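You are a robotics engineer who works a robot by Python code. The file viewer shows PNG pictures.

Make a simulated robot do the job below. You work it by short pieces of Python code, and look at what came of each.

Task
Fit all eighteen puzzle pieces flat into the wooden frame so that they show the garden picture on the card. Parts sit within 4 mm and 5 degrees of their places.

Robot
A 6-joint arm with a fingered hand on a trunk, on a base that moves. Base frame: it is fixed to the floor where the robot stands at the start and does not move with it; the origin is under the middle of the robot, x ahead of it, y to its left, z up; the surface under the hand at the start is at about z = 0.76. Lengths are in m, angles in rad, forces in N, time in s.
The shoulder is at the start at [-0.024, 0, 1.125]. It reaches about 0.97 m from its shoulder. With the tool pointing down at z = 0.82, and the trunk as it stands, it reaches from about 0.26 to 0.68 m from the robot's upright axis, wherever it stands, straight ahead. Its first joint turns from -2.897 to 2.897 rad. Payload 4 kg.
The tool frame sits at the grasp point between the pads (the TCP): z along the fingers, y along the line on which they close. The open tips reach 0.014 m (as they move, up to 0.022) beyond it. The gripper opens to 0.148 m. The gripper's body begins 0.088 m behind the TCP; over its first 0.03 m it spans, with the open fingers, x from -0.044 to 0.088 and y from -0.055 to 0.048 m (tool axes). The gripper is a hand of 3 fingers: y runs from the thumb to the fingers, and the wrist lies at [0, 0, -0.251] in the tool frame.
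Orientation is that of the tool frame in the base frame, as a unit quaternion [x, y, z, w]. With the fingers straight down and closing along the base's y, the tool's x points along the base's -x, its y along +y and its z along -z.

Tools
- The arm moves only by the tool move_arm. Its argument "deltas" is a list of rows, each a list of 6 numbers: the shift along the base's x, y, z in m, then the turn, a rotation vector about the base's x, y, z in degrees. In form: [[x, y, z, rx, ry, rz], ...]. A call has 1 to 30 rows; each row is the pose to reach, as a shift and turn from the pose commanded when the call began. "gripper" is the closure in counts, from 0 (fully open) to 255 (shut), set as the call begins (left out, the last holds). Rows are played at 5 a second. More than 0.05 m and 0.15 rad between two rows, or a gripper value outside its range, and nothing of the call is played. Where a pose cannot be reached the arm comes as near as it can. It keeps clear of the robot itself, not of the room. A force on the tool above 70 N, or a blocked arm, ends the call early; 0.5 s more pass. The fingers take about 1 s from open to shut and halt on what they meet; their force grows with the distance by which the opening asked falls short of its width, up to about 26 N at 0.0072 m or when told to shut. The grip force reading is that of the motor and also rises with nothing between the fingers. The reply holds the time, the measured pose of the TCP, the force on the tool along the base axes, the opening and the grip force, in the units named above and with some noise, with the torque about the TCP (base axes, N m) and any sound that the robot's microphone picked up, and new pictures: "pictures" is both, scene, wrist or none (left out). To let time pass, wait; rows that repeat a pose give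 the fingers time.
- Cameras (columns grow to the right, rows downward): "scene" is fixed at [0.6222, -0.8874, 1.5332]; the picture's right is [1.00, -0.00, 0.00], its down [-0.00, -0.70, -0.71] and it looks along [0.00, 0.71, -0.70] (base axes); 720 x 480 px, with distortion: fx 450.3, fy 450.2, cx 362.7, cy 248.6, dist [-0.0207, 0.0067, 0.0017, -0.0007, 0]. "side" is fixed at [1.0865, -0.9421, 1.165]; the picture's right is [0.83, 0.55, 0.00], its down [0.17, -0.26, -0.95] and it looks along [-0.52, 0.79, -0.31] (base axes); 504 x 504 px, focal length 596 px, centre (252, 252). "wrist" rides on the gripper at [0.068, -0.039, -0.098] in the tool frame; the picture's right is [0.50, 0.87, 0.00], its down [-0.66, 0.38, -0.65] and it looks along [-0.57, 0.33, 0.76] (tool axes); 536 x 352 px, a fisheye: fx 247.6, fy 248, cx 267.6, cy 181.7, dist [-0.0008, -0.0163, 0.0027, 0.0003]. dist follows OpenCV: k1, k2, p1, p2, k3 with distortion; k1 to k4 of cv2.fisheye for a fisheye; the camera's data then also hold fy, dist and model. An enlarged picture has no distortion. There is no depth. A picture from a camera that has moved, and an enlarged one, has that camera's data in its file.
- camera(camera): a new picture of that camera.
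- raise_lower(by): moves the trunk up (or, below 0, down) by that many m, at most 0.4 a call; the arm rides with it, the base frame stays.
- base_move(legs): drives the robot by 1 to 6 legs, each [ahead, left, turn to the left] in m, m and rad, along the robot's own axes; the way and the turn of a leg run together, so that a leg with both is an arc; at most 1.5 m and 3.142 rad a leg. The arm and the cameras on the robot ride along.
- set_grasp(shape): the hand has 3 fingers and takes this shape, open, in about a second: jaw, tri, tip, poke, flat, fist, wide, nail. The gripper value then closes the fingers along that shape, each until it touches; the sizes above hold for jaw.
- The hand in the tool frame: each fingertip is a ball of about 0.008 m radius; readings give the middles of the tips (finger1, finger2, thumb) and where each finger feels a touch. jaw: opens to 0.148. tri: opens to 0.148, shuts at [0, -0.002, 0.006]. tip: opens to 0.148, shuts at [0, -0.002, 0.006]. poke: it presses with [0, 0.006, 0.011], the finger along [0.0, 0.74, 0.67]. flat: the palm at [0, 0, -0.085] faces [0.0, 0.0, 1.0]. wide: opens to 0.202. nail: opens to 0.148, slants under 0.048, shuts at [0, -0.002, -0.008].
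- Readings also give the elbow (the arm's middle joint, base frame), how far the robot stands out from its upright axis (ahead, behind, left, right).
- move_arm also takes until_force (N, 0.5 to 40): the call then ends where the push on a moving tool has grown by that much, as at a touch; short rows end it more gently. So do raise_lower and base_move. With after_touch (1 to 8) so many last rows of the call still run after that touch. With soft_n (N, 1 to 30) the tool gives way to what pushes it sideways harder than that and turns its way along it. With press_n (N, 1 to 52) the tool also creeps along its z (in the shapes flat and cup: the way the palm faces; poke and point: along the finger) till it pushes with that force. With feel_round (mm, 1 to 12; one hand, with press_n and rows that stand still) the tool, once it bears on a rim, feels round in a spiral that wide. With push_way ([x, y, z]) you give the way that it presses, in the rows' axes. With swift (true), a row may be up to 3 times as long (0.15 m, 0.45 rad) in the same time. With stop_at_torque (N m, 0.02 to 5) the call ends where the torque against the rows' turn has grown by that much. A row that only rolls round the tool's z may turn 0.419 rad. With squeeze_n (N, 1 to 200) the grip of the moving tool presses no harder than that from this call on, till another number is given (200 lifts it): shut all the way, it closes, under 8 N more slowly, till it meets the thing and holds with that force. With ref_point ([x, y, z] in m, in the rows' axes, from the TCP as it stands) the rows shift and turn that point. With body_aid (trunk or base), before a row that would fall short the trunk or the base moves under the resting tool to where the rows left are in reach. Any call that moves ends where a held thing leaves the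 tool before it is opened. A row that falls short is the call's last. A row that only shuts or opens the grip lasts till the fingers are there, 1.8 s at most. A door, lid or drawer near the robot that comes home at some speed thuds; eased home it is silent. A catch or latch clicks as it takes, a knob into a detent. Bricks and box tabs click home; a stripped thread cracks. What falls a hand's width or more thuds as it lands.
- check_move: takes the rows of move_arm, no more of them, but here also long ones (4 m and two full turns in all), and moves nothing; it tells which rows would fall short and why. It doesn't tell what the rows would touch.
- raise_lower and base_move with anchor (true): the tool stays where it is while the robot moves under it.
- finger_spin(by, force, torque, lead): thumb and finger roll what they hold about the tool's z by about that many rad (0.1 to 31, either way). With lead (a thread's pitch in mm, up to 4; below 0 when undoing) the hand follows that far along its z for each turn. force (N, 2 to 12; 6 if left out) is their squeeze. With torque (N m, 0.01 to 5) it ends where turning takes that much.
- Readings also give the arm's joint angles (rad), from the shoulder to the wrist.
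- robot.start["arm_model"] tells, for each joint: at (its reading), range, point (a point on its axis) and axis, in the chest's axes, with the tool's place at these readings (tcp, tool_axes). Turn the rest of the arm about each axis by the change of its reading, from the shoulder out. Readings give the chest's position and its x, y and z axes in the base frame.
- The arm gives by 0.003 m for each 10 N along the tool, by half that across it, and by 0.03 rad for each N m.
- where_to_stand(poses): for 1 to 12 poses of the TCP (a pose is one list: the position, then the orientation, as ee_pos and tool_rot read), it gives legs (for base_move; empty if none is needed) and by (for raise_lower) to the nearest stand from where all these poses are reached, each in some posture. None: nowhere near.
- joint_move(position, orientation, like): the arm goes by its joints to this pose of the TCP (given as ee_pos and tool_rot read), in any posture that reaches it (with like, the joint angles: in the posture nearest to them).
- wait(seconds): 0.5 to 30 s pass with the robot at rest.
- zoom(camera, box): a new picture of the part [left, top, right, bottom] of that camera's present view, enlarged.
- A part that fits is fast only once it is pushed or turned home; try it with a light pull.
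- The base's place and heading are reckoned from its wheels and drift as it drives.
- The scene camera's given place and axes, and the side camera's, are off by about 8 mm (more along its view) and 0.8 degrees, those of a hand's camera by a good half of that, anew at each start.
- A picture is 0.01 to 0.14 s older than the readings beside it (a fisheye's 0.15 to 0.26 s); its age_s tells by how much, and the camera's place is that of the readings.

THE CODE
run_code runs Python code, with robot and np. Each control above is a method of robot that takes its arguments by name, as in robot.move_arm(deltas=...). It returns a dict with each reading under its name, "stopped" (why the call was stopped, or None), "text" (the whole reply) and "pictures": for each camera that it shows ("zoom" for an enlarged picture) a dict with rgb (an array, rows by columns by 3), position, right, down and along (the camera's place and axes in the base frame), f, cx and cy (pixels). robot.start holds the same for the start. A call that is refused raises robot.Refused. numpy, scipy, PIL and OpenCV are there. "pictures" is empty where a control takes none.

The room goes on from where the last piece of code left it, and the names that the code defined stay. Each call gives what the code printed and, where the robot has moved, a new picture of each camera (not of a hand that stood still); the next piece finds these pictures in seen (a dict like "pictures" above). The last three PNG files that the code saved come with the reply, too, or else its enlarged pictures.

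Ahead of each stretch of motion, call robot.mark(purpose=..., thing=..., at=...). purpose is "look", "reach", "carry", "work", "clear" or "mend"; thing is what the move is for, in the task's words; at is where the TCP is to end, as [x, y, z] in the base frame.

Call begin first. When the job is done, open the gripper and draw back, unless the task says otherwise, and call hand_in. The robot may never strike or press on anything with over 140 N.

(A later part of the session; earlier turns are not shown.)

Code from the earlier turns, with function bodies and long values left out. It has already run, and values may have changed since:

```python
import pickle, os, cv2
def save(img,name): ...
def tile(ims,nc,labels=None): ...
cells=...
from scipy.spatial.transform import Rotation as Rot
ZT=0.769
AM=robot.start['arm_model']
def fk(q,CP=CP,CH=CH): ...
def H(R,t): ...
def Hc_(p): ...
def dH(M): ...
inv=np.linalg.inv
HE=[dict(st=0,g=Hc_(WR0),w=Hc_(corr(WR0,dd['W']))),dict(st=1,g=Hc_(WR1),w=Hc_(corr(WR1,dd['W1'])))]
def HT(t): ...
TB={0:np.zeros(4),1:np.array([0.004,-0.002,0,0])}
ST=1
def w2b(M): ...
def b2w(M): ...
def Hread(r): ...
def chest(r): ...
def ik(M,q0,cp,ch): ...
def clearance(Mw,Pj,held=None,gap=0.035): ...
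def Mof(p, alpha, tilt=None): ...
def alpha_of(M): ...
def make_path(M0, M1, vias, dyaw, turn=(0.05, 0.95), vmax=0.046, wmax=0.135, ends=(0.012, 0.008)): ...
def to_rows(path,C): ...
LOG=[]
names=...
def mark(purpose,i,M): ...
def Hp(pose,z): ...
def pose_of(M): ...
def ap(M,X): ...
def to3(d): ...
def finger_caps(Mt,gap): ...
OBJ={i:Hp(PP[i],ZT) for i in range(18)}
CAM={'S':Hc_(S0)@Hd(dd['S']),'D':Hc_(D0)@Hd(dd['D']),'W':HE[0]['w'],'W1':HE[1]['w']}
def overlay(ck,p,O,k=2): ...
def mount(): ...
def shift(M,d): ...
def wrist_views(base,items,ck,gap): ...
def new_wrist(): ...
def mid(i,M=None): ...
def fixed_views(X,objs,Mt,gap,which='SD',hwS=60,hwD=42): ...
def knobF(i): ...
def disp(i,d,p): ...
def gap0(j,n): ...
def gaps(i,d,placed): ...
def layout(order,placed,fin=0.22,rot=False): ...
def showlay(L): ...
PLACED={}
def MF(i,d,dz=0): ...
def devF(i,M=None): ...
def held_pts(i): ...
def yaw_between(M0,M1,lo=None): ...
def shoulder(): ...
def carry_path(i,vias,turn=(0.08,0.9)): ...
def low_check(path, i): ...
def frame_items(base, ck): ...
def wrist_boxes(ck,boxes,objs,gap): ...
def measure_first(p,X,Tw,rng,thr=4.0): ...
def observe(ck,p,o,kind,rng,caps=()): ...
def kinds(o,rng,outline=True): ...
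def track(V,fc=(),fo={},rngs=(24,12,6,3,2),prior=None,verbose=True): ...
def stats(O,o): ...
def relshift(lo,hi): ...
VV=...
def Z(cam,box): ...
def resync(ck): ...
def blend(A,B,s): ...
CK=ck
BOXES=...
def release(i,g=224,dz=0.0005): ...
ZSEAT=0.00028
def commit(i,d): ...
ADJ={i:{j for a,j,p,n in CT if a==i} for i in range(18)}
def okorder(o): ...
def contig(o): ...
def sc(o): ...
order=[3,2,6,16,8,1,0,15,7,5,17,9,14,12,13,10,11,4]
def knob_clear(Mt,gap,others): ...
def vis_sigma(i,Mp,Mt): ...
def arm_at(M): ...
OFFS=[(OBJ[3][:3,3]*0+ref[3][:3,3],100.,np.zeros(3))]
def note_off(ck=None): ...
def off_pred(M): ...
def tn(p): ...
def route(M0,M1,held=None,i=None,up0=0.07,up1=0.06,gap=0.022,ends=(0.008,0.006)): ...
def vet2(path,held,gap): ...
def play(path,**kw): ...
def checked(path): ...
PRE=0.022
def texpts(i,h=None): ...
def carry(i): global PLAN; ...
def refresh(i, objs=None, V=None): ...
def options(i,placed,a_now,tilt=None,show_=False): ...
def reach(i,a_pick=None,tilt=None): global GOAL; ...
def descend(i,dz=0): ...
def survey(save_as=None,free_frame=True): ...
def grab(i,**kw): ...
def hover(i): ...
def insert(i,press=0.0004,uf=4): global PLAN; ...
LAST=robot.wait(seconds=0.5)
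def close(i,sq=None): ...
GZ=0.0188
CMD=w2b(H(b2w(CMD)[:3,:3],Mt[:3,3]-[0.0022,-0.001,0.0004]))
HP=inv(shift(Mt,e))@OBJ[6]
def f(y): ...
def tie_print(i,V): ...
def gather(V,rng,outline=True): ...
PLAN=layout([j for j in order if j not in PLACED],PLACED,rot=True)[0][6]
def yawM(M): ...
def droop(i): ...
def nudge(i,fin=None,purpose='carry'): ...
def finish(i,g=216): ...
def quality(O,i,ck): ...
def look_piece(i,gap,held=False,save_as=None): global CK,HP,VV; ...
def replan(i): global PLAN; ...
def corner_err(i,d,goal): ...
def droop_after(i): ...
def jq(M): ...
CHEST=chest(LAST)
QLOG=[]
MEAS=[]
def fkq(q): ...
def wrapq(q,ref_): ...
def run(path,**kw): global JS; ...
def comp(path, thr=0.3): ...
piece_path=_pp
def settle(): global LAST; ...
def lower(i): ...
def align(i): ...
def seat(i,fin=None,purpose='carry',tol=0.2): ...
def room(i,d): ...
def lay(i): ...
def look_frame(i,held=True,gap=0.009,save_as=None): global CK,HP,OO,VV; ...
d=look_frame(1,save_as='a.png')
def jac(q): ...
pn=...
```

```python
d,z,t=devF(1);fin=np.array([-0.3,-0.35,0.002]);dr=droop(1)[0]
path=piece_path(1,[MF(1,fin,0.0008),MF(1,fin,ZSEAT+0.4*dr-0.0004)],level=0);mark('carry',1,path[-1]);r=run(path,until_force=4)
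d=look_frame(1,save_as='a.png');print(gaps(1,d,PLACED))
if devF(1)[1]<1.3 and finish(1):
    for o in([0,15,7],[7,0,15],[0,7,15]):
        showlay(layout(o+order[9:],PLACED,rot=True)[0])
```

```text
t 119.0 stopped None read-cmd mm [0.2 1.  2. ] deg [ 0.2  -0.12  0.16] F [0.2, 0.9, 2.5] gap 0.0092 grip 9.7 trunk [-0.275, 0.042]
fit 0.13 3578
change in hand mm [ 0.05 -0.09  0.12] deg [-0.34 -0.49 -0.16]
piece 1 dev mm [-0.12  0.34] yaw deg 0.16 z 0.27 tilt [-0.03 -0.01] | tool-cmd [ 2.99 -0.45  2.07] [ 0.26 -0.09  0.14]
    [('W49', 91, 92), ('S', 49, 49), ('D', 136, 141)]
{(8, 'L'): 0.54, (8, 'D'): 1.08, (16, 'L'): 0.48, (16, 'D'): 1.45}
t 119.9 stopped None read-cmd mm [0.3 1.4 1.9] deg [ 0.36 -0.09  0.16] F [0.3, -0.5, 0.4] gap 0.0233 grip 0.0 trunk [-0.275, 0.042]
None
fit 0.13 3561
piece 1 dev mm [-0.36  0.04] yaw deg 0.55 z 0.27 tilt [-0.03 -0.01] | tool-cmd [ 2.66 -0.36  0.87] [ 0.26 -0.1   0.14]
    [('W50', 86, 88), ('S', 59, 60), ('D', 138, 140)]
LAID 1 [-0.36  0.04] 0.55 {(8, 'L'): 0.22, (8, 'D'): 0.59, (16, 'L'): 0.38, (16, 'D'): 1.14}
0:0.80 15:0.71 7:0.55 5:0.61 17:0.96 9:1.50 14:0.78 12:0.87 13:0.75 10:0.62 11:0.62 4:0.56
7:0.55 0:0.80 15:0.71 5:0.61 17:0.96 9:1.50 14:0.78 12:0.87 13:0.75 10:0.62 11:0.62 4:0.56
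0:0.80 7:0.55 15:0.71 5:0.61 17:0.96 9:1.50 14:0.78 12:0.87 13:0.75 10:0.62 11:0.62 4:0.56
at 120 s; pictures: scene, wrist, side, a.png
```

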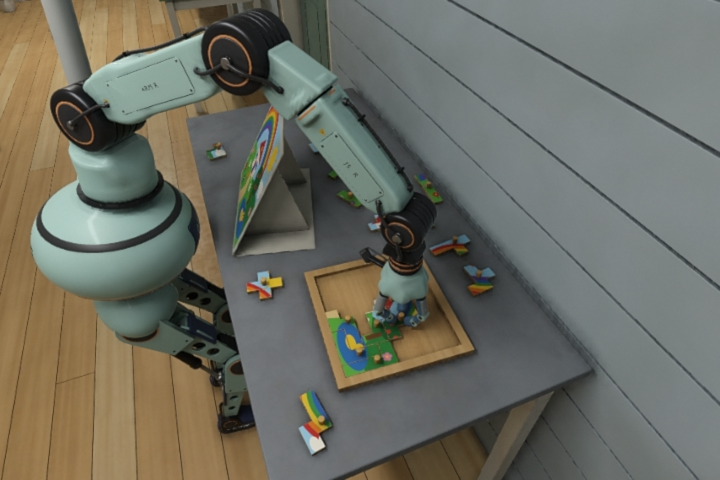

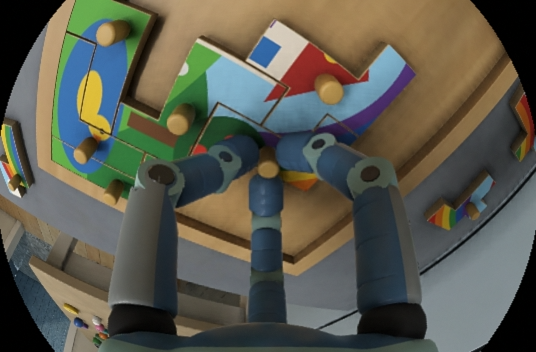

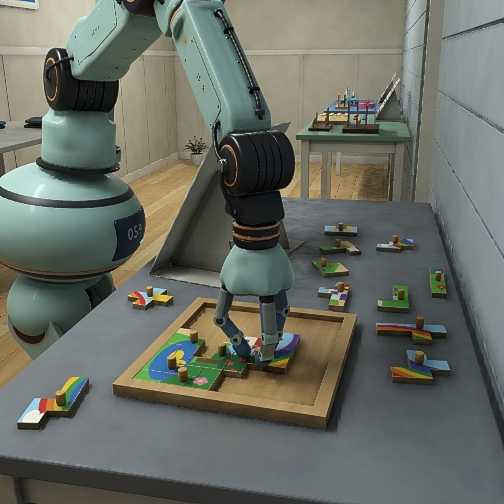

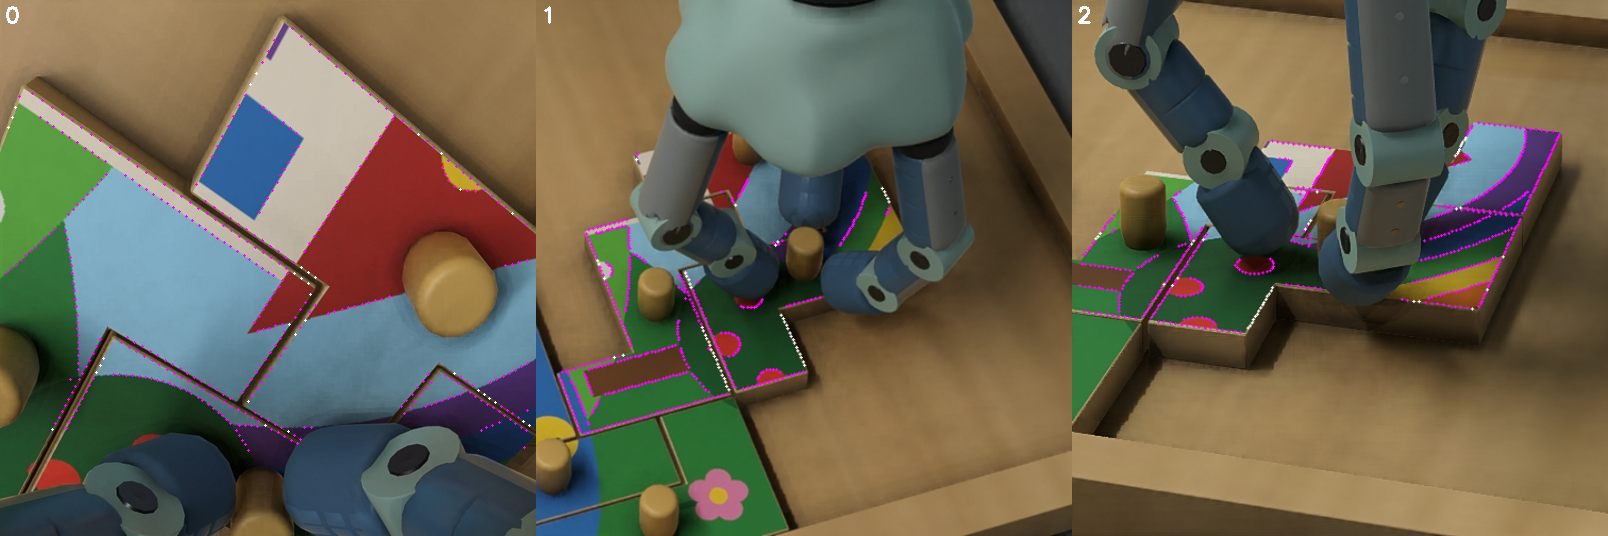

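```python
_layout=layout
def layout(order,placed,fin=0.3,rot=False): return _layout(order,placed,fin,rot)
def lower(i,uf=3.0):
    ins,fin=PLAN['ins'],PLAN['fin'];d,z,t=devF(i);dr=droop_after(i);ze=0.0106+dr;z0=z/1000;zl=ZSEAT+0.4*dr-0.0001
    er=corner_err(i,d,ins);poses=[]
    if er>2: poses.append(MF(i,d+(ins-d)*0.55,z0-0.0004))
    if z0-ze>0.002: poses.append(MF(i,ins,(z0+ze)/2+0.0002))
    if z0-ze>0.0012 or er>0.3: poses.append(MF(i,ins,min(z0-0.0002,ze+0.0005)))
    poses+=[MF(i,ins,ze-0.0008),MF(i,ins,ze-0.0026),MF(i,ins*0.6+fin*0.4,0.0058),MF(i,ins*0.15+fin*0.85,0.0034),MF(i,fin,zl+0.0012),MF(i,fin,zl),MF(i,fin,zl)]
    path=piece_path(i,poses)
    if er>2:
        C=b2w(CMD);path[0]=H(blend(C,path[0],0.55)[:3,:3],path[0][:3,3])
    mark('carry',i,path[-1]);r=run(path,until_force=uf)
    if r['stopped']:
        print(r['stopped']);globals()['CMD']=w2b(H(path[-1][:3,:3],np.r_[path[-1][:2,3],b2w(Hread(r))[2,3]-0.0015]))
    d=look_frame(i,save_as='a.png');print('lowered',gaps(i,d,PLACED));return r
def lay(i):
    replan(i);print('plan',PLAN,gaps(i,PLAN['ins'],PLACED));d,z,t=devF(i)
    tl=np.linalg.norm(t);er=corner_err(i,d,PLAN['ins'])
    if PLAN['c']<1.0 and (er>PLAN['c']*1.2 or tl>1.7):
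        r=align(i);d,z,t=devF(i);replan(i)
        if r['stopped']: print('HOLD after align');return
    r=lower(i);d,z,t=devF(i)
    if z>1.3 or np.linalg.norm(t)>1.3: print('HOLD: not down');return
    bad=room(i,d)
    if bad or corner_err(i,d,PLAN['fin'])>1.2: print('HOLD: room',bad);return
    return finish(i)
def room(i,d):
    rest=[j for j in order if j not in PLACED and j!=i]
    if not rest:return []
    a=layout(rest,{**PLACED,i:d},rot=True)[0];b=layout(rest,{**PLACED,i:PLAN['fin']},rot=True)[0];showlay(a)
    return [(round(a[j]['c'],2),round(b[j]['c'],2),j) for j in rest if a[j]['c']<min(b[j]['c']-0.15,0.45)]
HOV=0.015
grab(0);survey()
```

```text
0 [ 0.73 70.   80.63  0.07 21.11  0.12  0.5   2.14 -0.01 64.98 13.33]
route rows 28 easel 0.072 wall 0.190 turn -39
t 126.0 stopped None read-cmd mm [0.5 0.4 1.4] deg [ 0.13 -0.19 -0.17] F [0.4, -1.0, 0.5] gap 0.0207 grip 0.1 trunk [-0.275, 0.042]
knob in tool mm [ 0.5  -0.26 40.89] | (np.int64(96), 96) W51 tex n96 -0.08/0.13; W51 edge n82 0.20/0.39 | tool-cmd [ 0.5 -0.8  1.3]
down by picture -22.1 by model -22.0
t 127.3 stopped None read-cmd mm [ 0.8 -0.1  2.4] deg [ 0.13 -0.19 -0.17] F [-0.3, -0.3, 0.0] gap 0.0207 grip 0.0 trunk [-0.275, 0.042]
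t 128.5 stopped None read-cmd mm [ 0.2 -0.7  1.9] deg [ 0.13 -0.19 -0.17] F [0.2, -0.6, -0.4] gap 0.0065 grip 7.0 trunk [-0.275, 0.042]
[[0.0064, 0.0028, 0.0059], [-0.0057, 0.003, 0.006], [-0.0009, -0.0058, 0.0059]] [[0.0104, 0.0063, 0.0054], [-0.0104, 0.0046, 0.0056], [-0.0005, -0.0106, 0.0061]]
moved by the grip mm [ 1.12 -0.55  0.4 ] deg [-0.33 -0.21  0.68]
knob in tool mm [ 0.38 -0.09 18.42] | (np.int64(71), 71) D edge n8 0.71/1.32; S tex n97 0.01/0.05; S edge n106 0.15/0.28; W52 tex n71 -0.05/0.11; W52 edge n65 0.04/0.22 | tool-cmd [ 0.4 -2.3  1.2]
frame moved [-0.05 -0.02  0.04]
  3: 0.43 -0.64 0.14°  ;  2: 0.56 -0.06 -0.02°  ;  6: 0.09 -0.87 -0.18°  ;  16: 0.14 -0.63 0.25°  ;  8: -0.16 -0.46 0.32°  ;  1: -0.33 0.04 0.56°  ;
at 128 s; pictures: scene, wrist, side, a.png, b.png
```

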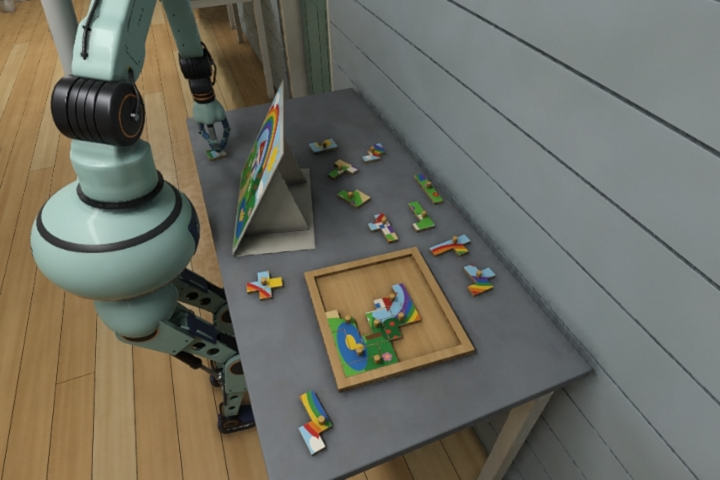

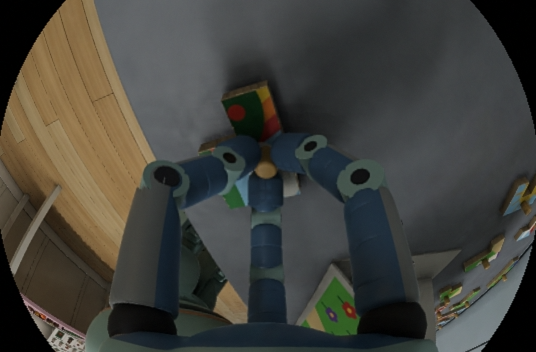

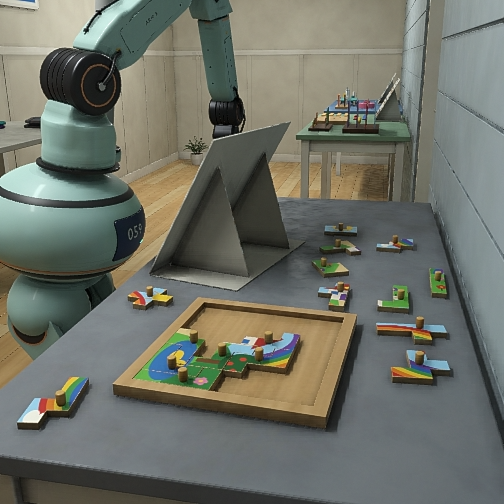

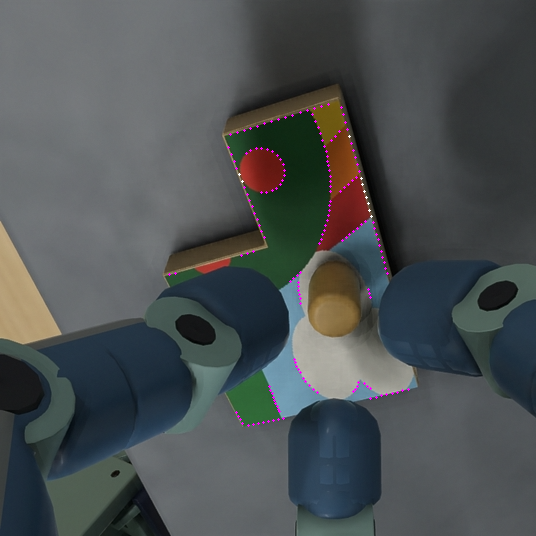

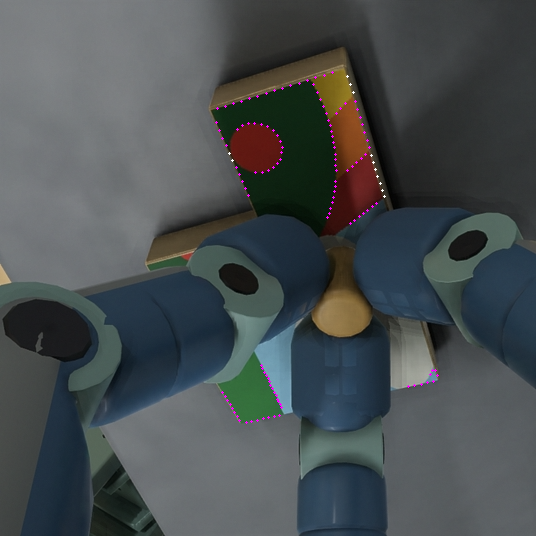

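```python
import inspect
hover(0)
```

```text
plan {'fin': array([ 0.2731,  0.1657, -0.    ]), 'ins': array([ 0.2731,  0.6501, -0.    ]), 'c': np.float64(0.7843557333717314)}
route rows 29 easel 0.072 wall 0.190 turn -11
over knobs 0.013
t 134.7 stopped None read-cmd mm [-0.4 -0.4  1.1] deg [-0.01 -0.2   0.19] F [-0.5, -0.2, -0.2] gap 0.0064 grip 10.4 trunk [-0.275, 0.042]
fit 0.14 3582
change in hand mm [ 0.05  0.35 -0.06] deg [-0.2   0.04  2.52]
piece 0 dev mm [0.38 0.49] yaw deg 2.63 z 14.13 tilt [-0.09 -0.  ] | tool-cmd [ 3.01 -0.97  0.41] [-0.06 -0.23  0.11]
    [('W53', 97, 97), ('S', 94, 94), ('D', 81, 81)]
{(1, 'L'): 0.83, (1, 'D'): -0.92, ('F', 'R'): -1.1, (2, 'D'): 0.47}
at 135 s; pictures: scene, wrist, side, a.png
```

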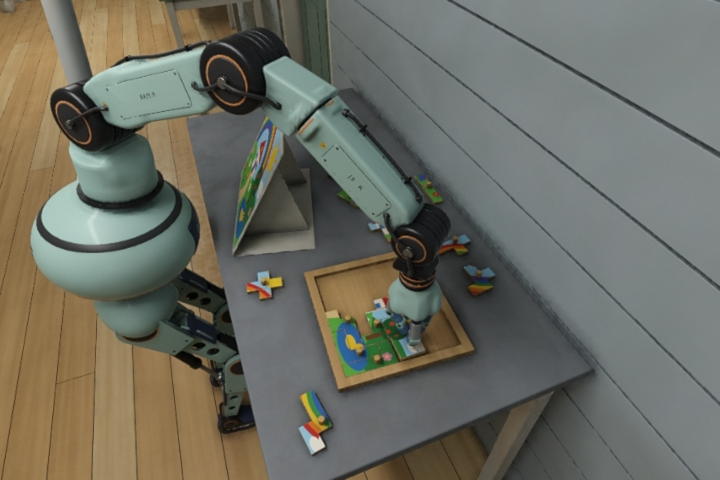

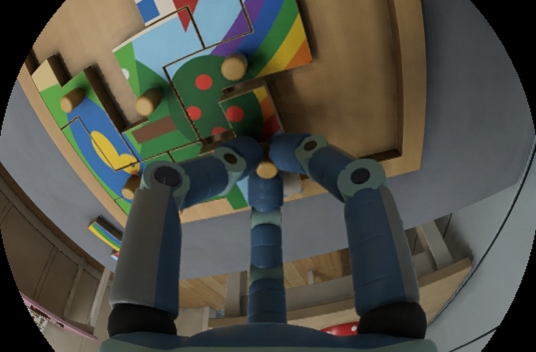

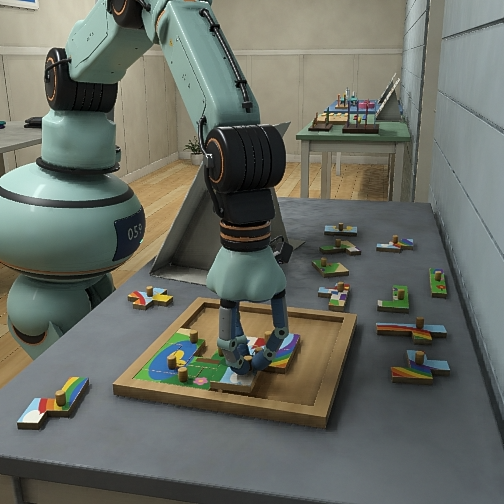

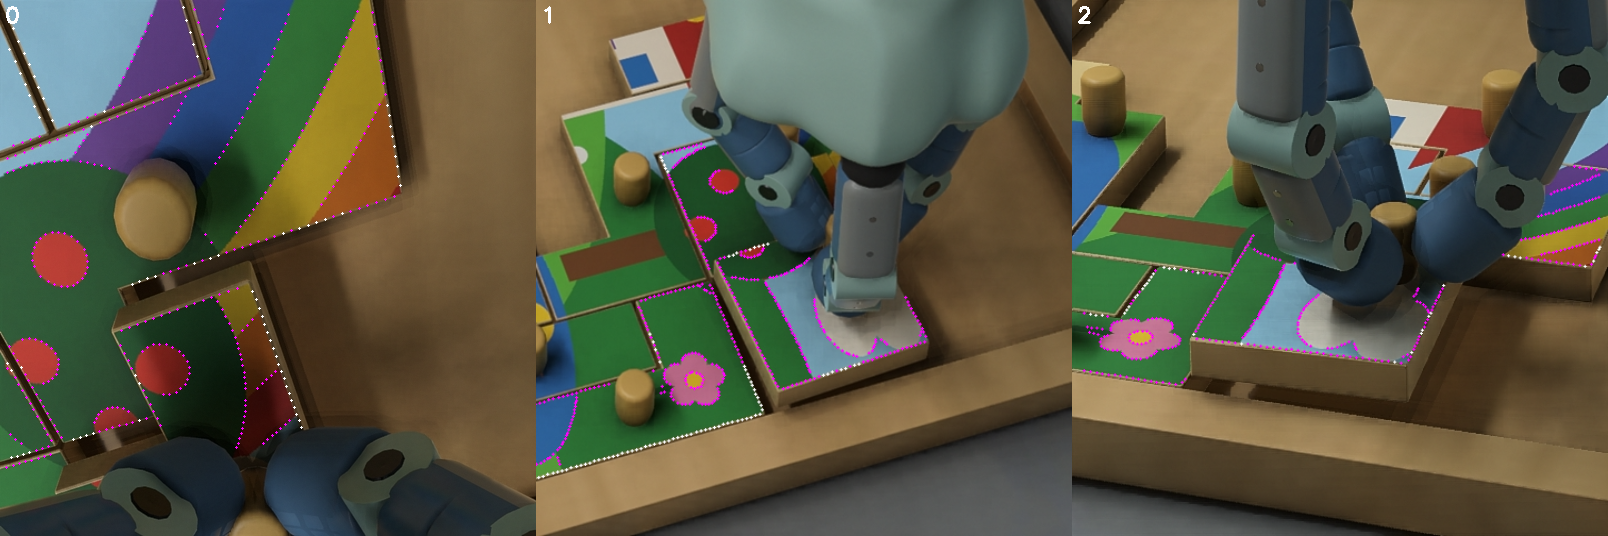

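```python
ok=lay(0)
```

```text
plan {'fin': array([ 0.2734,  0.191 , -0.    ]), 'ins': array([ 0.2734,  0.675 , -0.    ]), 'c': np.float64(0.7840694798133878)} {(1, 'L'): 0.78, (1, 'D'): 0.78, ('F', 'R'): 0.78, (2, 'D'): 1.23}
t 136.0 stopped None read-cmd mm [-0.8 -0.6  1.6] deg [-0.11 -0.27  0.05] F [0.4, 0.5, 0.7] gap 0.0064 grip 10.3 trunk [-0.275, 0.042]
fit 0.14 3513
change in hand mm [-0.   -0.    0.01] deg [ 0.   -0.01 -0.  ]
piece 0 dev mm [0.45 0.5 ] yaw deg -0.13 z 12.39 tilt [-0.1  -0.01] | tool-cmd [ 2.9  -1.2   1.23] [-0.07 -0.24 -0.02]
    [('W54', 97, 97), ('S', 93, 93), ('D', 79, 79)]
aligned {(1, 'L'): 0.87, (1, 'D'): 0.66, ('F', 'R'): 0.58, (2, 'D'): 1.05}
t 138.3 stopped None read-cmd mm [-0.6 -0.4  1.6] deg [-0.11 -0.27 -0.08] F [0.5, -0.1, 0.1] gap 0.0066 grip 9.9 trunk [-0.275, 0.042]
fit 0.16 3478
  neighbour 1 now [-0.33 -0.06] 0.38 change [ 0.   -0.1  -0.19]
change in hand mm [ 0.07  0.15 -0.27] deg [-0.01  0.14  0.3 ]
piece 0 dev mm [ 0.26 -0.2 ] yaw deg 0.20 z 0.45 tilt [0.08 0.02] | tool-cmd [ 2.39 -1.28  1.73] [-0.04 -0.21 -0.12]
    [('W55', 88, 95), ('S', 90, 91), ('D', 73, 79)]
lowered {(1, 'L'): 1.03, (1, 'D'): 0.12, ('F', 'R'): 0.66, (2, 'D'): 0.37}
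15:0.77 7:0.53 5:0.62 17:0.96 9:1.50 14:0.75 12:0.82 13:0.82 10:0.58 11:0.58 4:0.56
t 139.7 stopped None read-cmd mm [-0.7 -0.9  1.1] deg [-0.11 -0.27 -0.08] F [-0.4, 0.0, 0.0] gap 0.0226 grip 0.0 trunk [-0.275, 0.042]
None
fit 0.15 3415
piece 0 dev mm [ 0.21 -0.  ] yaw deg -0.40 z 0.26 tilt [ 0.09 -0.02] | tool-cmd [ 2.83 -1.25  0.44] [-0.07 -0.24 -0.13]
    [('W56', 119, 119), ('S', 88, 90), ('D', 61, 66)]
LAID 0 [ 0.21 -0.  ] -0.40 {(1, 'L'): 0.57, (1, 'D'): 0.48, ('F', 'R'): 0.76, (2, 'D'): 0.4}
at 140 s; pictures: scene, wrist, side, a.png
```

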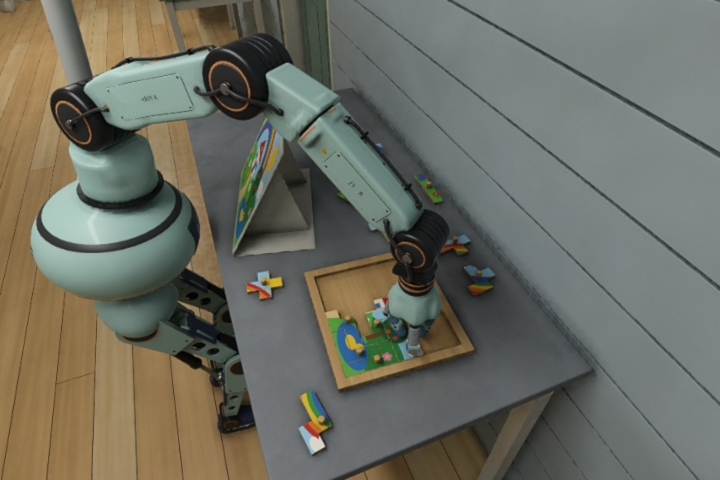

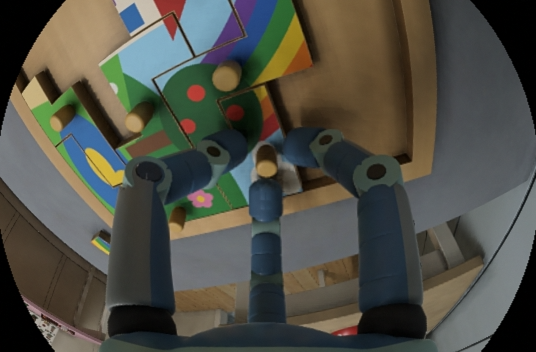

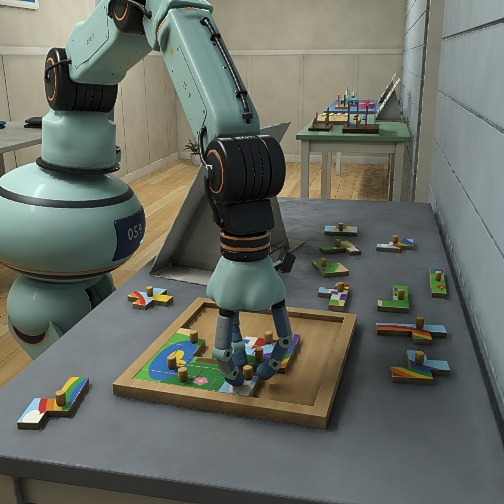

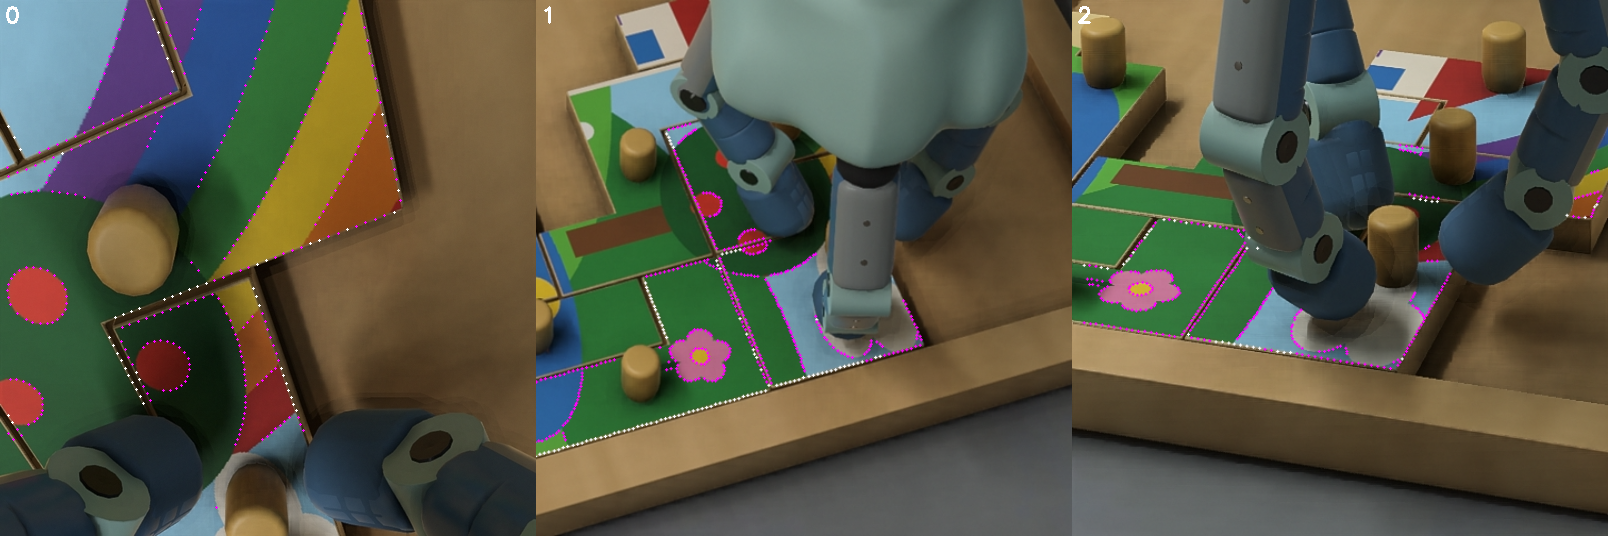

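```python
grab(15);survey()
```

```text
15 [  1.55 120.   206.2    0.09  17.83   0.06   0.47   2.07  -0.79 115.84 168.11]
Traceback (most recent call last):
  File "code85", line 1, in <module>
    grab(15);survey()
    ~~~~^^^^
  File "code53", line 51, in grab
    r=reach(i,**kw)
  File "code53", line 22, in reach
    path=route(b2w(CMD),M1,up1=0.045,ends=(0.006,0.003));checked(path);mark('reach',i,GOAL);return play(path,gripper=216)
  File "code48", line 32, in route
    raise Exception('no route')
Exception: no route
at 140 s; pictures: none, as the robot has not moved
```

```python
for o in options(15,list(PLACED),LAST['joint angles'][6])[:12]:print(np.round(o,3))
print(LAST['joint angles'],alpha_of(b2w(CMD)),tn(b2w(CMD)[:3,3]))
```

```text
[  1.546 120.    206.203   0.09   17.826   0.057   0.473   2.069  -0.787 115.837 168.105]
[  1.618 110.    196.203   0.091  17.151   0.057   0.473   2.244  -0.613 125.855 168.125]
[  1.66  210.    296.203   0.115  13.746   0.057   0.474   0.498  -2.358  25.806 168.076]
[  1.66  200.    286.203   0.115  14.505   0.057   0.474   0.672  -2.184  35.795 168.065]
[  1.664 190.    276.203   0.114  16.831   0.057   0.474   0.847  -2.009  45.788 168.056]
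[  1.668  90.    176.203   0.084  13.746   0.057   0.473   2.594  -0.264 145.897 168.169]
[  1.677 130.    216.203   0.109  15.077   0.057   0.473   1.895  -0.962 105.82  168.088]
[  1.681 100.    186.203   0.091  14.679   0.057   0.473   2.419  -0.438 135.876 168.146]
[  1.701 170.    256.203   0.116  19.487   0.057   0.473   1.196  -1.66   65.784 168.051]
[  1.709 320.     46.203   0.101  14.505   0.031   0.467  -1.418   2.005  83.991 191.708]
[  1.731  80.    166.203   0.084  14.505   0.057   0.473   2.769  -0.089 155.919 168.192]
[  1.732 310.     36.203   0.104  16.831   0.044   0.458  -1.244   2.179  74.005 191.722]
[0.81, 1.045, 0.0, 1.162, 0.126, 0.836, 0.042] 66.72859772157747 [ 0.5209 -0.6115]
at 140 s; pictures: none, as the robot has not moved
```

```python
def diag(path,held=None,gap=0.022):
    q=np.array(LAST['joint angles']);cp,ch=chest(LAST)
    for M in path:
        q,e,P=ik(w2b(M),q,cp,ch);print(tn(M[:3,3]).round(3),'%.3f'%M[2,3],'a %.0f'%alpha_of(M),q.round(2),'%.4f'%e,np.round(clearance(M,ap(HT(TB[ST]),P),held,gap),3))
G1=Mof(OBJ[15][:3,3]+[0,0,GZ],206.2);M1=shift(G1,[0,0,PRE]);M0=b2w(CMD)
vs=[M0[:3,3]+[0,0,0.0315],M0[:3,3]+[0,0,0.07],M1[:3,3]+[0,0,0.045],M1[:3,3]+[0,0,0.019]]
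print(np.degrees(yaw_between(M0,M1)),AM['range'])
diag(make_path(M0,M1,vs,yaw_between(M0,M1),turn=(0.07,0.95),vmax=0.048,wmax=0.142))
```

```text
139.47048875458037 [[-2.86234, 2.86234], [-1.46608, 2.05949], [0.0, 0.0], [0.03491, 2.56563], [-2.86234, 2.86234], [-2.00713, 2.00713], [-3.00197, 3.00197]]
[ 0.521 -0.611] 0.813 a 67 [0.81 1.02 0.   1.17 0.12 0.86 0.04] 0.0000 [0.163 0.258]
[ 0.514 -0.604] 0.838 a 71 [ 0.81  0.95  0.    1.23  0.12  0.87 -0.03] 0.0000 [0.175 0.264]
[ 0.499 -0.588] 0.850 a 79 [ 0.82  0.87  0.    1.36  0.13  0.82 -0.18] 0.0000 [0.19 0.28]
[ 0.484 -0.572] 0.854 a 86 [ 0.82  0.82  0.    1.46  0.14  0.77 -0.33] 0.0000 [0.201 0.295]
[ 0.471 -0.557] 0.857 a 94 [ 0.82  0.77  0.    1.55  0.15  0.72 -0.47] 0.0000 [0.201 0.308]
[ 0.458 -0.544] 0.858 a 102 [ 0.82  0.73  0.    1.64  0.15  0.68 -0.62] 0.0000 [0.182 0.321]
[ 0.446 -0.531] 0.859 a 110 [ 0.82  0.7   0.    1.71  0.16  0.64 -0.77] 0.0000 [0.167 0.333]
[ 0.434 -0.518] 0.859 a 118 [ 0.82  0.67  0.    1.78  0.17  0.61 -0.92] 0.0000 [0.156 0.345]
[ 0.423 -0.506] 0.859 a 126 [ 0.82  0.64  0.    1.84  0.18  0.57 -1.07] 0.0000 [0.148 0.356]
[ 0.411 -0.493] 0.859 a 134 [ 0.82  0.61  0.    1.9   0.19  0.54 -1.22] 0.0000 [0.143 0.368]
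[ 0.4   -0.481] 0.858 a 141 [ 0.82  0.59  0.    1.96  0.2   0.51 -1.37] 0.0000 [0.141 0.379]
[ 0.388 -0.469] 0.858 a 149 [ 0.82  0.56  0.    2.02  0.22  0.47 -1.52] 0.0000 [0.142 0.39 ]
[ 0.377 -0.457] 0.857 a 157 [ 0.82  0.54  0.    2.08  0.23  0.44 -1.67] 0.0000 [0.137 0.402]
[ 0.365 -0.444] 0.856 a 165 [ 0.82  0.52  0.    2.14  0.25  0.4  -1.83] 0.0000 [0.125 0.413]
[ 0.353 -0.431] 0.854 a 173 [ 0.81  0.5   0.    2.2   0.28  0.36 -1.99] 0.0000 [0.112 0.425]
[ 0.34  -0.417] 0.853 a 181 [ 0.81  0.48  0.    2.26  0.31  0.32 -2.16] 0.0000 [0.1   0.438]
[ 0.326 -0.402] 0.850 a 189 [ 0.81  0.46  0.    2.33  0.36  0.28 -2.35] 0.0000 [0.087 0.452]
[ 0.311 -0.385] 0.846 a 196 [ 0.81  0.45  0.    2.4   0.45  0.22 -2.58] 0.0000 [0.075 0.467]
[ 0.295 -0.369] 0.836 a 204 [ 0.8   0.46  0.    2.46  0.65  0.16 -2.91] 0.0000 [0.063 0.483]
[ 0.289 -0.361] 0.821 a 206 [ 0.8   0.51  0.    2.49  1.03  0.11 -3.32] 0.0000 [0.058 0.488]
[ 0.288 -0.361] 0.810 a 206 [ 0.8   0.54  0.    2.48  1.32  0.1  -3.61] 0.0002 [0.057 0.483]
at 140 s; pictures: none, as the robot has not moved
```

```python
def yaw_between(M0,M1,lo=None):
    d=Rot.from_matrix(M1[:3,:3]@M0[:3,:3].T).as_rotvec()[2]
    best=None;q=LAST['joint angles']
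    az=lambda M:np.arctan2(*(w2b(M)[:2,3]-shoulder())[::-1])
    for k in(-1,0,1):
        dy=d+2*np.pi*k;q7=q[6]+q[4]-dy+((az(M1)-az(M0)+np.pi)%(2*np.pi)-np.pi)
        if abs(q7)<3.1 and(best is None or abs(dy)<abs(best)):best=dy
    return best
print(cells[15],names[15])
for o in sorted(options(15,list(PLACED),LAST['joint angles'][6]),key=lambda o:o[1]):print(np.round(o,3))
G1=Mof(OBJ[15][:3,3]+[0,0,GZ],26);M1=shift(G1,[0,0,PRE]);M0=b2w(CMD)
path=route(M0,M1,up1=0.045,ends=(0.006,0.003))+[shift(G1,[0,0,z]) for z in(0.017,0.01,0.003,0)]
diag(path)
print(robot.check_move(deltas=to_rows(path,CMD))['text'])
```

```text
[(7, 1), (7, 0), (6, 1), (8, 1), (7, 2)] X piece with the sun
[  2.073  30.    116.203   0.105  14.209   0.039   0.473  -2.64    0.783 153.991 191.711]
[  1.731  80.    166.203   0.084  14.505   0.057   0.473   2.769  -0.089 155.919 168.192]
[  1.668  90.    176.203   0.084  13.746   0.057   0.473   2.594  -0.264 145.897 168.169]
[  1.681 100.    186.203   0.091  14.679   0.057   0.473   2.419  -0.438 135.876 168.146]
[  1.618 110.    196.203   0.091  17.151   0.057   0.473   2.244  -0.613 125.855 168.125]
[  1.546 120.    206.203   0.09   17.826   0.057   0.473   2.069  -0.787 115.837 168.105]
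[  1.677 130.    216.203   0.109  15.077   0.057   0.473   1.895  -0.962 105.82  168.088]
[  1.794 140.    226.203   0.123  13.802   0.057   0.473   1.72   -1.136  95.806 168.074]
[  1.753 150.    236.203   0.12   14.209   0.057   0.473   1.545  -1.311  85.795 168.062]
[  1.838 160.    246.203   0.129  16.23    0.057   0.473   1.37   -1.486  75.788 168.055]
[  1.701 170.    256.203   0.116  19.487   0.057   0.473   1.196  -1.66   65.784 168.051]
[  1.744 180.    266.203   0.121  20.278   0.057   0.473   1.021  -1.835  55.784 168.052]
[  1.664 190.    276.203   0.114  16.831   0.057   0.474   0.847  -2.009  45.788 168.056]
[  1.66  200.    286.203   0.115  14.505   0.057   0.474   0.672  -2.184  35.795 168.065]
[  1.66  210.    296.203   0.115  13.746   0.057   0.474   0.498  -2.358  25.806 168.076]
[  1.776 220.    306.203   0.128  14.679   0.057   0.474   0.324  -2.533  15.819 168.092]
[  1.863 230.    316.203   0.137  17.151   0.057   0.465   0.15   -2.707   5.836 168.109]
[  2.103 280.      6.203   0.144  16.23    0.057   0.442  -0.721   2.703  44.061 191.781]
[  2.142 290.     16.203   0.147  19.487   0.057   0.445  -0.896   2.528  54.041 191.759]
[  2.079 300.     26.203   0.14   20.278   0.057   0.45   -1.07    2.354  64.022 191.739]
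[  1.732 310.     36.203   0.104  16.831   0.044   0.458  -1.244   2.179  74.005 191.722]
[  1.709 320.     46.203   0.101  14.505   0.031   0.467  -1.418   2.005  83.991 191.708]
route rows 13 easel 0.047 wall 0.258 turn -41
[ 0.521 -0.611] 0.808 a 67 [0.81 1.03 0.   1.16 0.12 0.86 0.04] 0.0001 [0.161 0.258]
[ 0.518 -0.608] 0.830 a 66 [0.81 0.98 0.   1.2  0.12 0.87 0.05] 0.0000 [0.17 0.26]
[ 0.501 -0.59 ] 0.849 a 64 [0.82 0.88 0.   1.34 0.13 0.83 0.08] 0.0000 [0.188 0.276]
[ 0.472 -0.559] 0.856 a 59 [0.82 0.78 0.   1.55 0.14 0.73 0.15] 0.0000 [0.208 0.299]
[ 0.44  -0.524] 0.859 a 53 [0.82 0.68 0.   1.74 0.16 0.63 0.23] 0.0000 [0.197 0.323]
[ 0.408 -0.49 ] 0.859 a 47 [0.82 0.6  0.   1.92 0.19 0.53 0.31] 0.0000 [0.162 0.348]
[ 0.376 -0.456] 0.857 a 40 [0.81 0.54 0.   2.09 0.23 0.43 0.38] 0.0000 [0.13  0.374]
[ 0.346 -0.423] 0.854 a 35 [0.81 0.49 0.   2.23 0.29 0.34 0.41] 0.0000 [0.099 0.398]
[ 0.321 -0.397] 0.849 a 30 [0.81 0.46 0.   2.35 0.38 0.26 0.39] 0.0001 [0.074 0.42 ]
[ 0.302 -0.376] 0.842 a 28 [0.81 0.45 0.   2.43 0.53 0.19 0.29] 0.0000 [0.056 0.437]
[ 0.291 -0.364] 0.829 a 26 [0.8  0.48 0.   2.48 0.82 0.13 0.03] 0.0000 [0.047 0.448]
[ 0.288 -0.361] 0.816 a 26 [ 0.8   0.52  0.    2.48  1.15  0.1  -0.3 ] 0.0000 [0.048 0.45 ]
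[ 0.288 -0.361] 0.810 a 26 [ 0.8   0.54  0.    2.48  1.32  0.1  -0.47] 0.0000 [0.05 0.45]
[ 0.288 -0.361] 0.805 a 26 [ 0.79  0.56  0.    2.48  1.46  0.09 -0.61] 0.0000 [0.052 0.45 ]
[ 0.288 -0.361] 0.798 a 26 [ 0.79  0.58  0.    2.47  1.66  0.09 -0.8 ] 0.0000 [0.055 0.45 ]
[ 0.288 -0.361] 0.791 a 26 [ 0.79  0.61  0.    2.47  1.85  0.1  -0.99] 0.0000 [0.057 0.45 ]
[ 0.288 -0.361] 0.788 a 26 [ 0.79  0.62  0.    2.46  1.92  0.1  -1.07] 0.0000 [0.057 0.45 ]
every row is in reach
fingertips at the last pose, as now bent (base frame): [[0.416, -0.239, 0.782], [0.383, -0.249, 0.782], [0.391, -0.215, 0.782]]
at 140 s; pictures: scene, wrist, side
```

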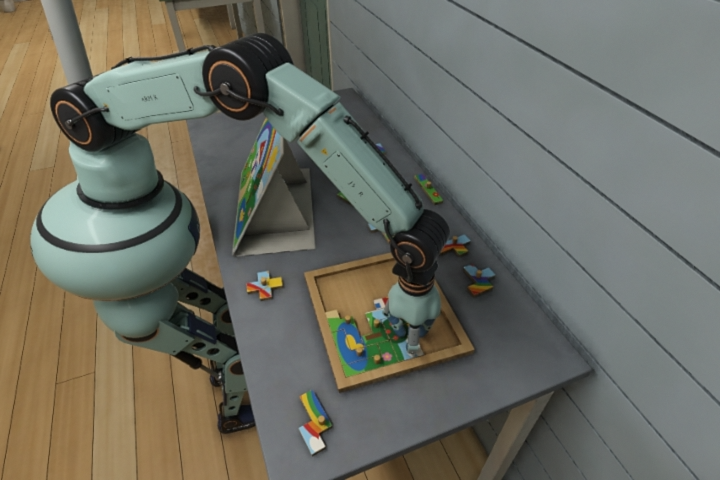

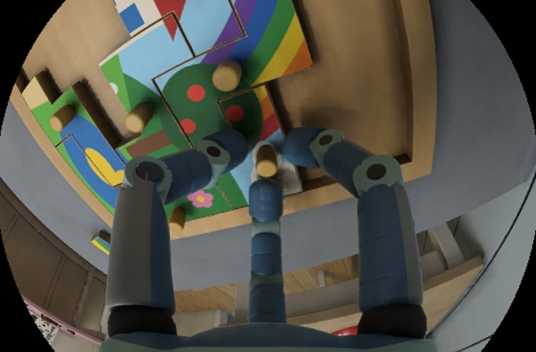

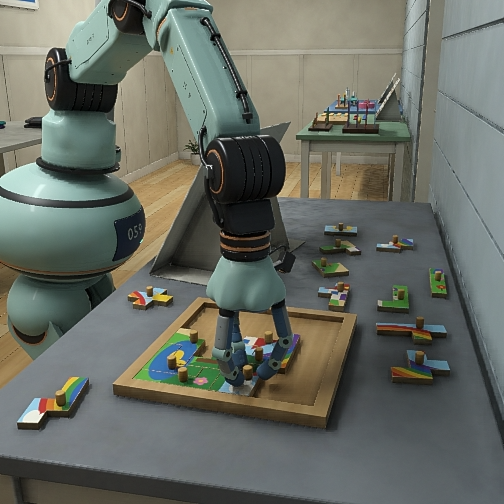

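```python
grab(15,a_pick=34);print(LAST['joint angles']);survey()
```

```text
Traceback (most recent call last):
  File "code90", line 1, in <module>
    grab(15,a_pick=34);print(LAST['joint angles']);survey()
    ~~~~^^^^^^^^^^^^^^
  File "code53", line 51, in grab
    r=reach(i,**kw)
  File "code53", line 22, in reach
    path=route(b2w(CMD),M1,up1=0.045,ends=(0.006,0.003));checked(path);mark('reach',i,GOAL);return play(path,gripper=216)
  File "code48", line 32, in route
    raise Exception('no route')
Exception: no route
at 140 s; pictures: none, as the robot has not moved
```

```python
CE=0.038
src=inspect.getsource(route).replace('min(0.045,','min(CE,');exec(src)
for a in(26,30,34):
    G1=Mof(OBJ[15][:3,3]+[0,0,GZ],a);M1=shift(G1,[0,0,PRE]);Mp=MF(15,np.zeros(3),ZSEAT);Mt=Mp@inv(OBJ[15])@G1
    print(a,vis_sigma(15,shift(Mp,[0,0,0.0135]),shift(Mt,[0,0,0.0135])))
    try: route(b2w(CMD),M1,up1=0.045,ends=(0.006,0.003))
    except Exception as e:print(e)
grab(15,a_pick=31);print(LAST['joint angles']);survey()
```

```text
26 0.1389674307408466
route rows 13 easel 0.047 wall 0.258 turn -41
30 0.13426572559901212
route rows 13 easel 0.042 wall 0.258 turn -37
34 0.10982752681380942
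no route
route rows 13 easel 0.038 wall 0.258 turn -36
t 142.7 stopped None read-cmd mm [-0.6 -0.1  0.4] deg [-0.22 -0.04  0.11] F [-0.2, -0.2, -0.1] gap 0.0226 grip 0.0 trunk [-0.275, 0.042]
knob in tool mm [ 0.32 -4.62 40.52] | (np.int64(37), 40) W57 tex n37 -0.07/0.12; W57 edge n105 -0.05/0.25 | tool-cmd [ 3.2 -6.2  0.9]
down by picture -21.7 by model -22.0
t 144.0 stopped None read-cmd mm [-0.5 -0.1  1.1] deg [-0.13  0.09  0.11] F [-0.6, 0.3, -0.2] gap 0.0226 grip 0.0 trunk [-0.275, 0.042]
t 145.3 stopped None read-cmd mm [-0.5 -0.2  1.3] deg [-0.13  0.09  0.11] F [-0.3, -0.1, 0.3] gap 0.0083 grip 10.3 trunk [-0.275, 0.042]
[[0.004, 0.0015, 0.0057], [-0.0048, 0.0016, 0.006], [-0.0002, -0.0068, 0.0056]] [[0.01, 0.0051, 0.0058], [-0.0101, 0.0048, 0.0058], [0.0001, -0.012, 0.0059]]
moved by the grip mm [-0.1   4.88  0.97] deg [-1.13 -0.72  0.45]
knob in tool mm [-4.34 -0.98 22.91] | (np.int64(12), 15) D tex n66 -0.03/0.14; D edge n123 -0.05/0.24; S tex n61 0.03/0.07; S edge n99 0.05/0.48; W58 tex n11 0.13/0.16; W58 edge n49 0.17/0.75 | tool-cmd [ 6.1 -1.6  6. ]
[0.773, 0.616, 0.0, 2.478, 2.056, 0.103, -1.276]
frame moved [-0.05 -0.03  0.03]
  3: 0.43 -0.64 0.15°  ;  2: 0.57 -0.08 -0.01°  ;  6: 0.09 -0.87 -0.18°  ;  16: 0.14 -0.63 0.25°  ;  8: -0.16 -0.46 0.32°  ;  1: -0.33 -0.05 0.39°  ;  0: 0.25 -0.01 -0.38°  ;
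at 145 s; pictures: scene, wrist, side, a.png, b.png
```

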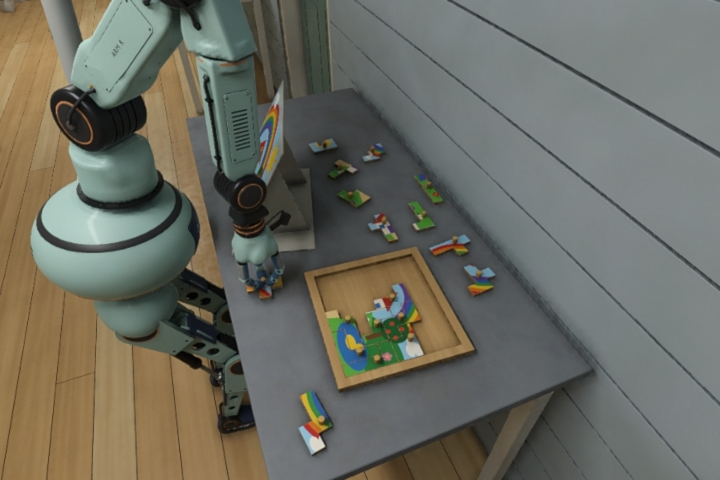

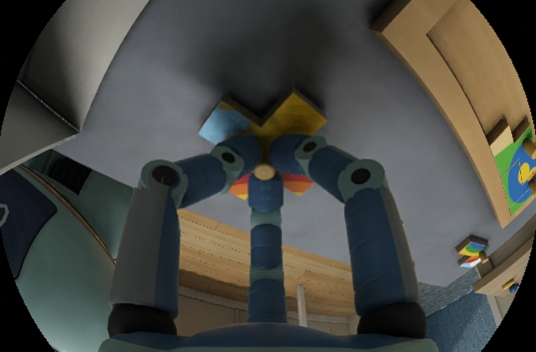

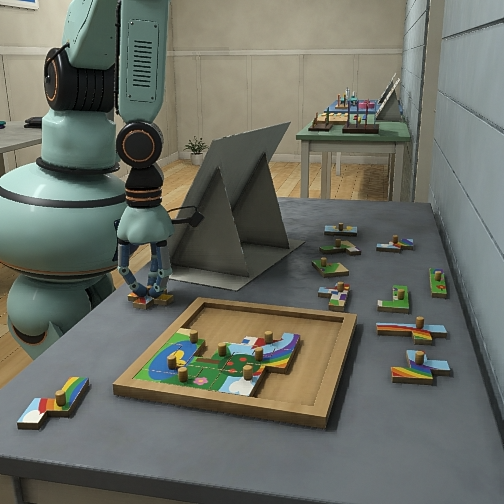

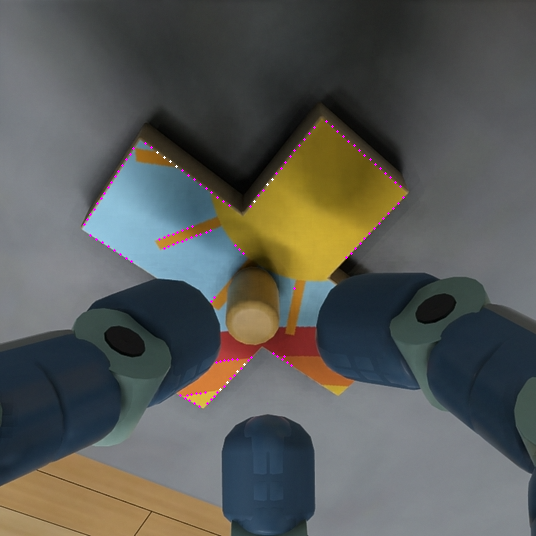

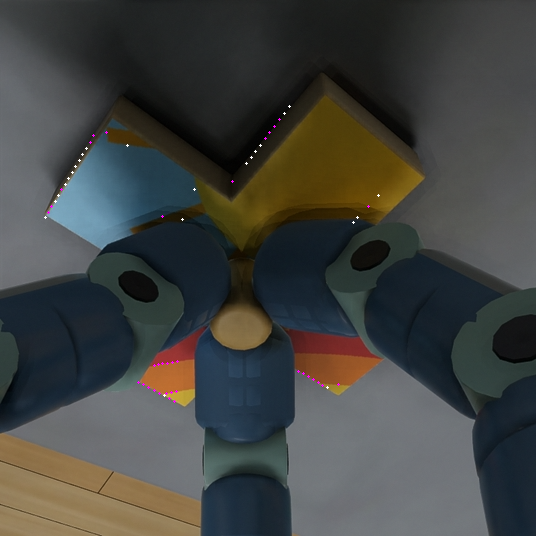

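```python
OFFS.pop();HE.pop()
i=15;base,ck=new_wrist();CK=ck;Mt=resync(ck);print('kin tool',Mt[:3,3],'cmd',b2w(CMD)[:3,3],'obj',OBJ[15][:3,3])
VF=fixed_views(mid(i),[i],Mt,0.009)
x=pose_of(OBJ[i]);OBJ[i]=Hp(x,ZT) if False else OBJ[i]
O=track(VF,fo={i:range(6)},rngs=(8,5,3,2));print(OBJ[i][:3,3],Rot.from_matrix(OBJ[i][:3,:3]).as_euler('xyz',degrees=True))
save(tile([cv2.resize(overlay(v[0],v[1],O,1)[:,119:-119] if v[0]=='S' else overlay(v[0],v[1],O,1),(536,536)) for v in VF],2),'a.png')
```

```text
kin tool [ 0.3965 -0.2275  0.7875] cmd [ 0.3957 -0.2271  0.7869] obj [ 0.3976 -0.2285  0.77  ]
fit 0.09 354
[ 0.3975 -0.2284  0.7699] [-1.1799 -0.7068 13.7741]
at 145 s; pictures: a.png
```

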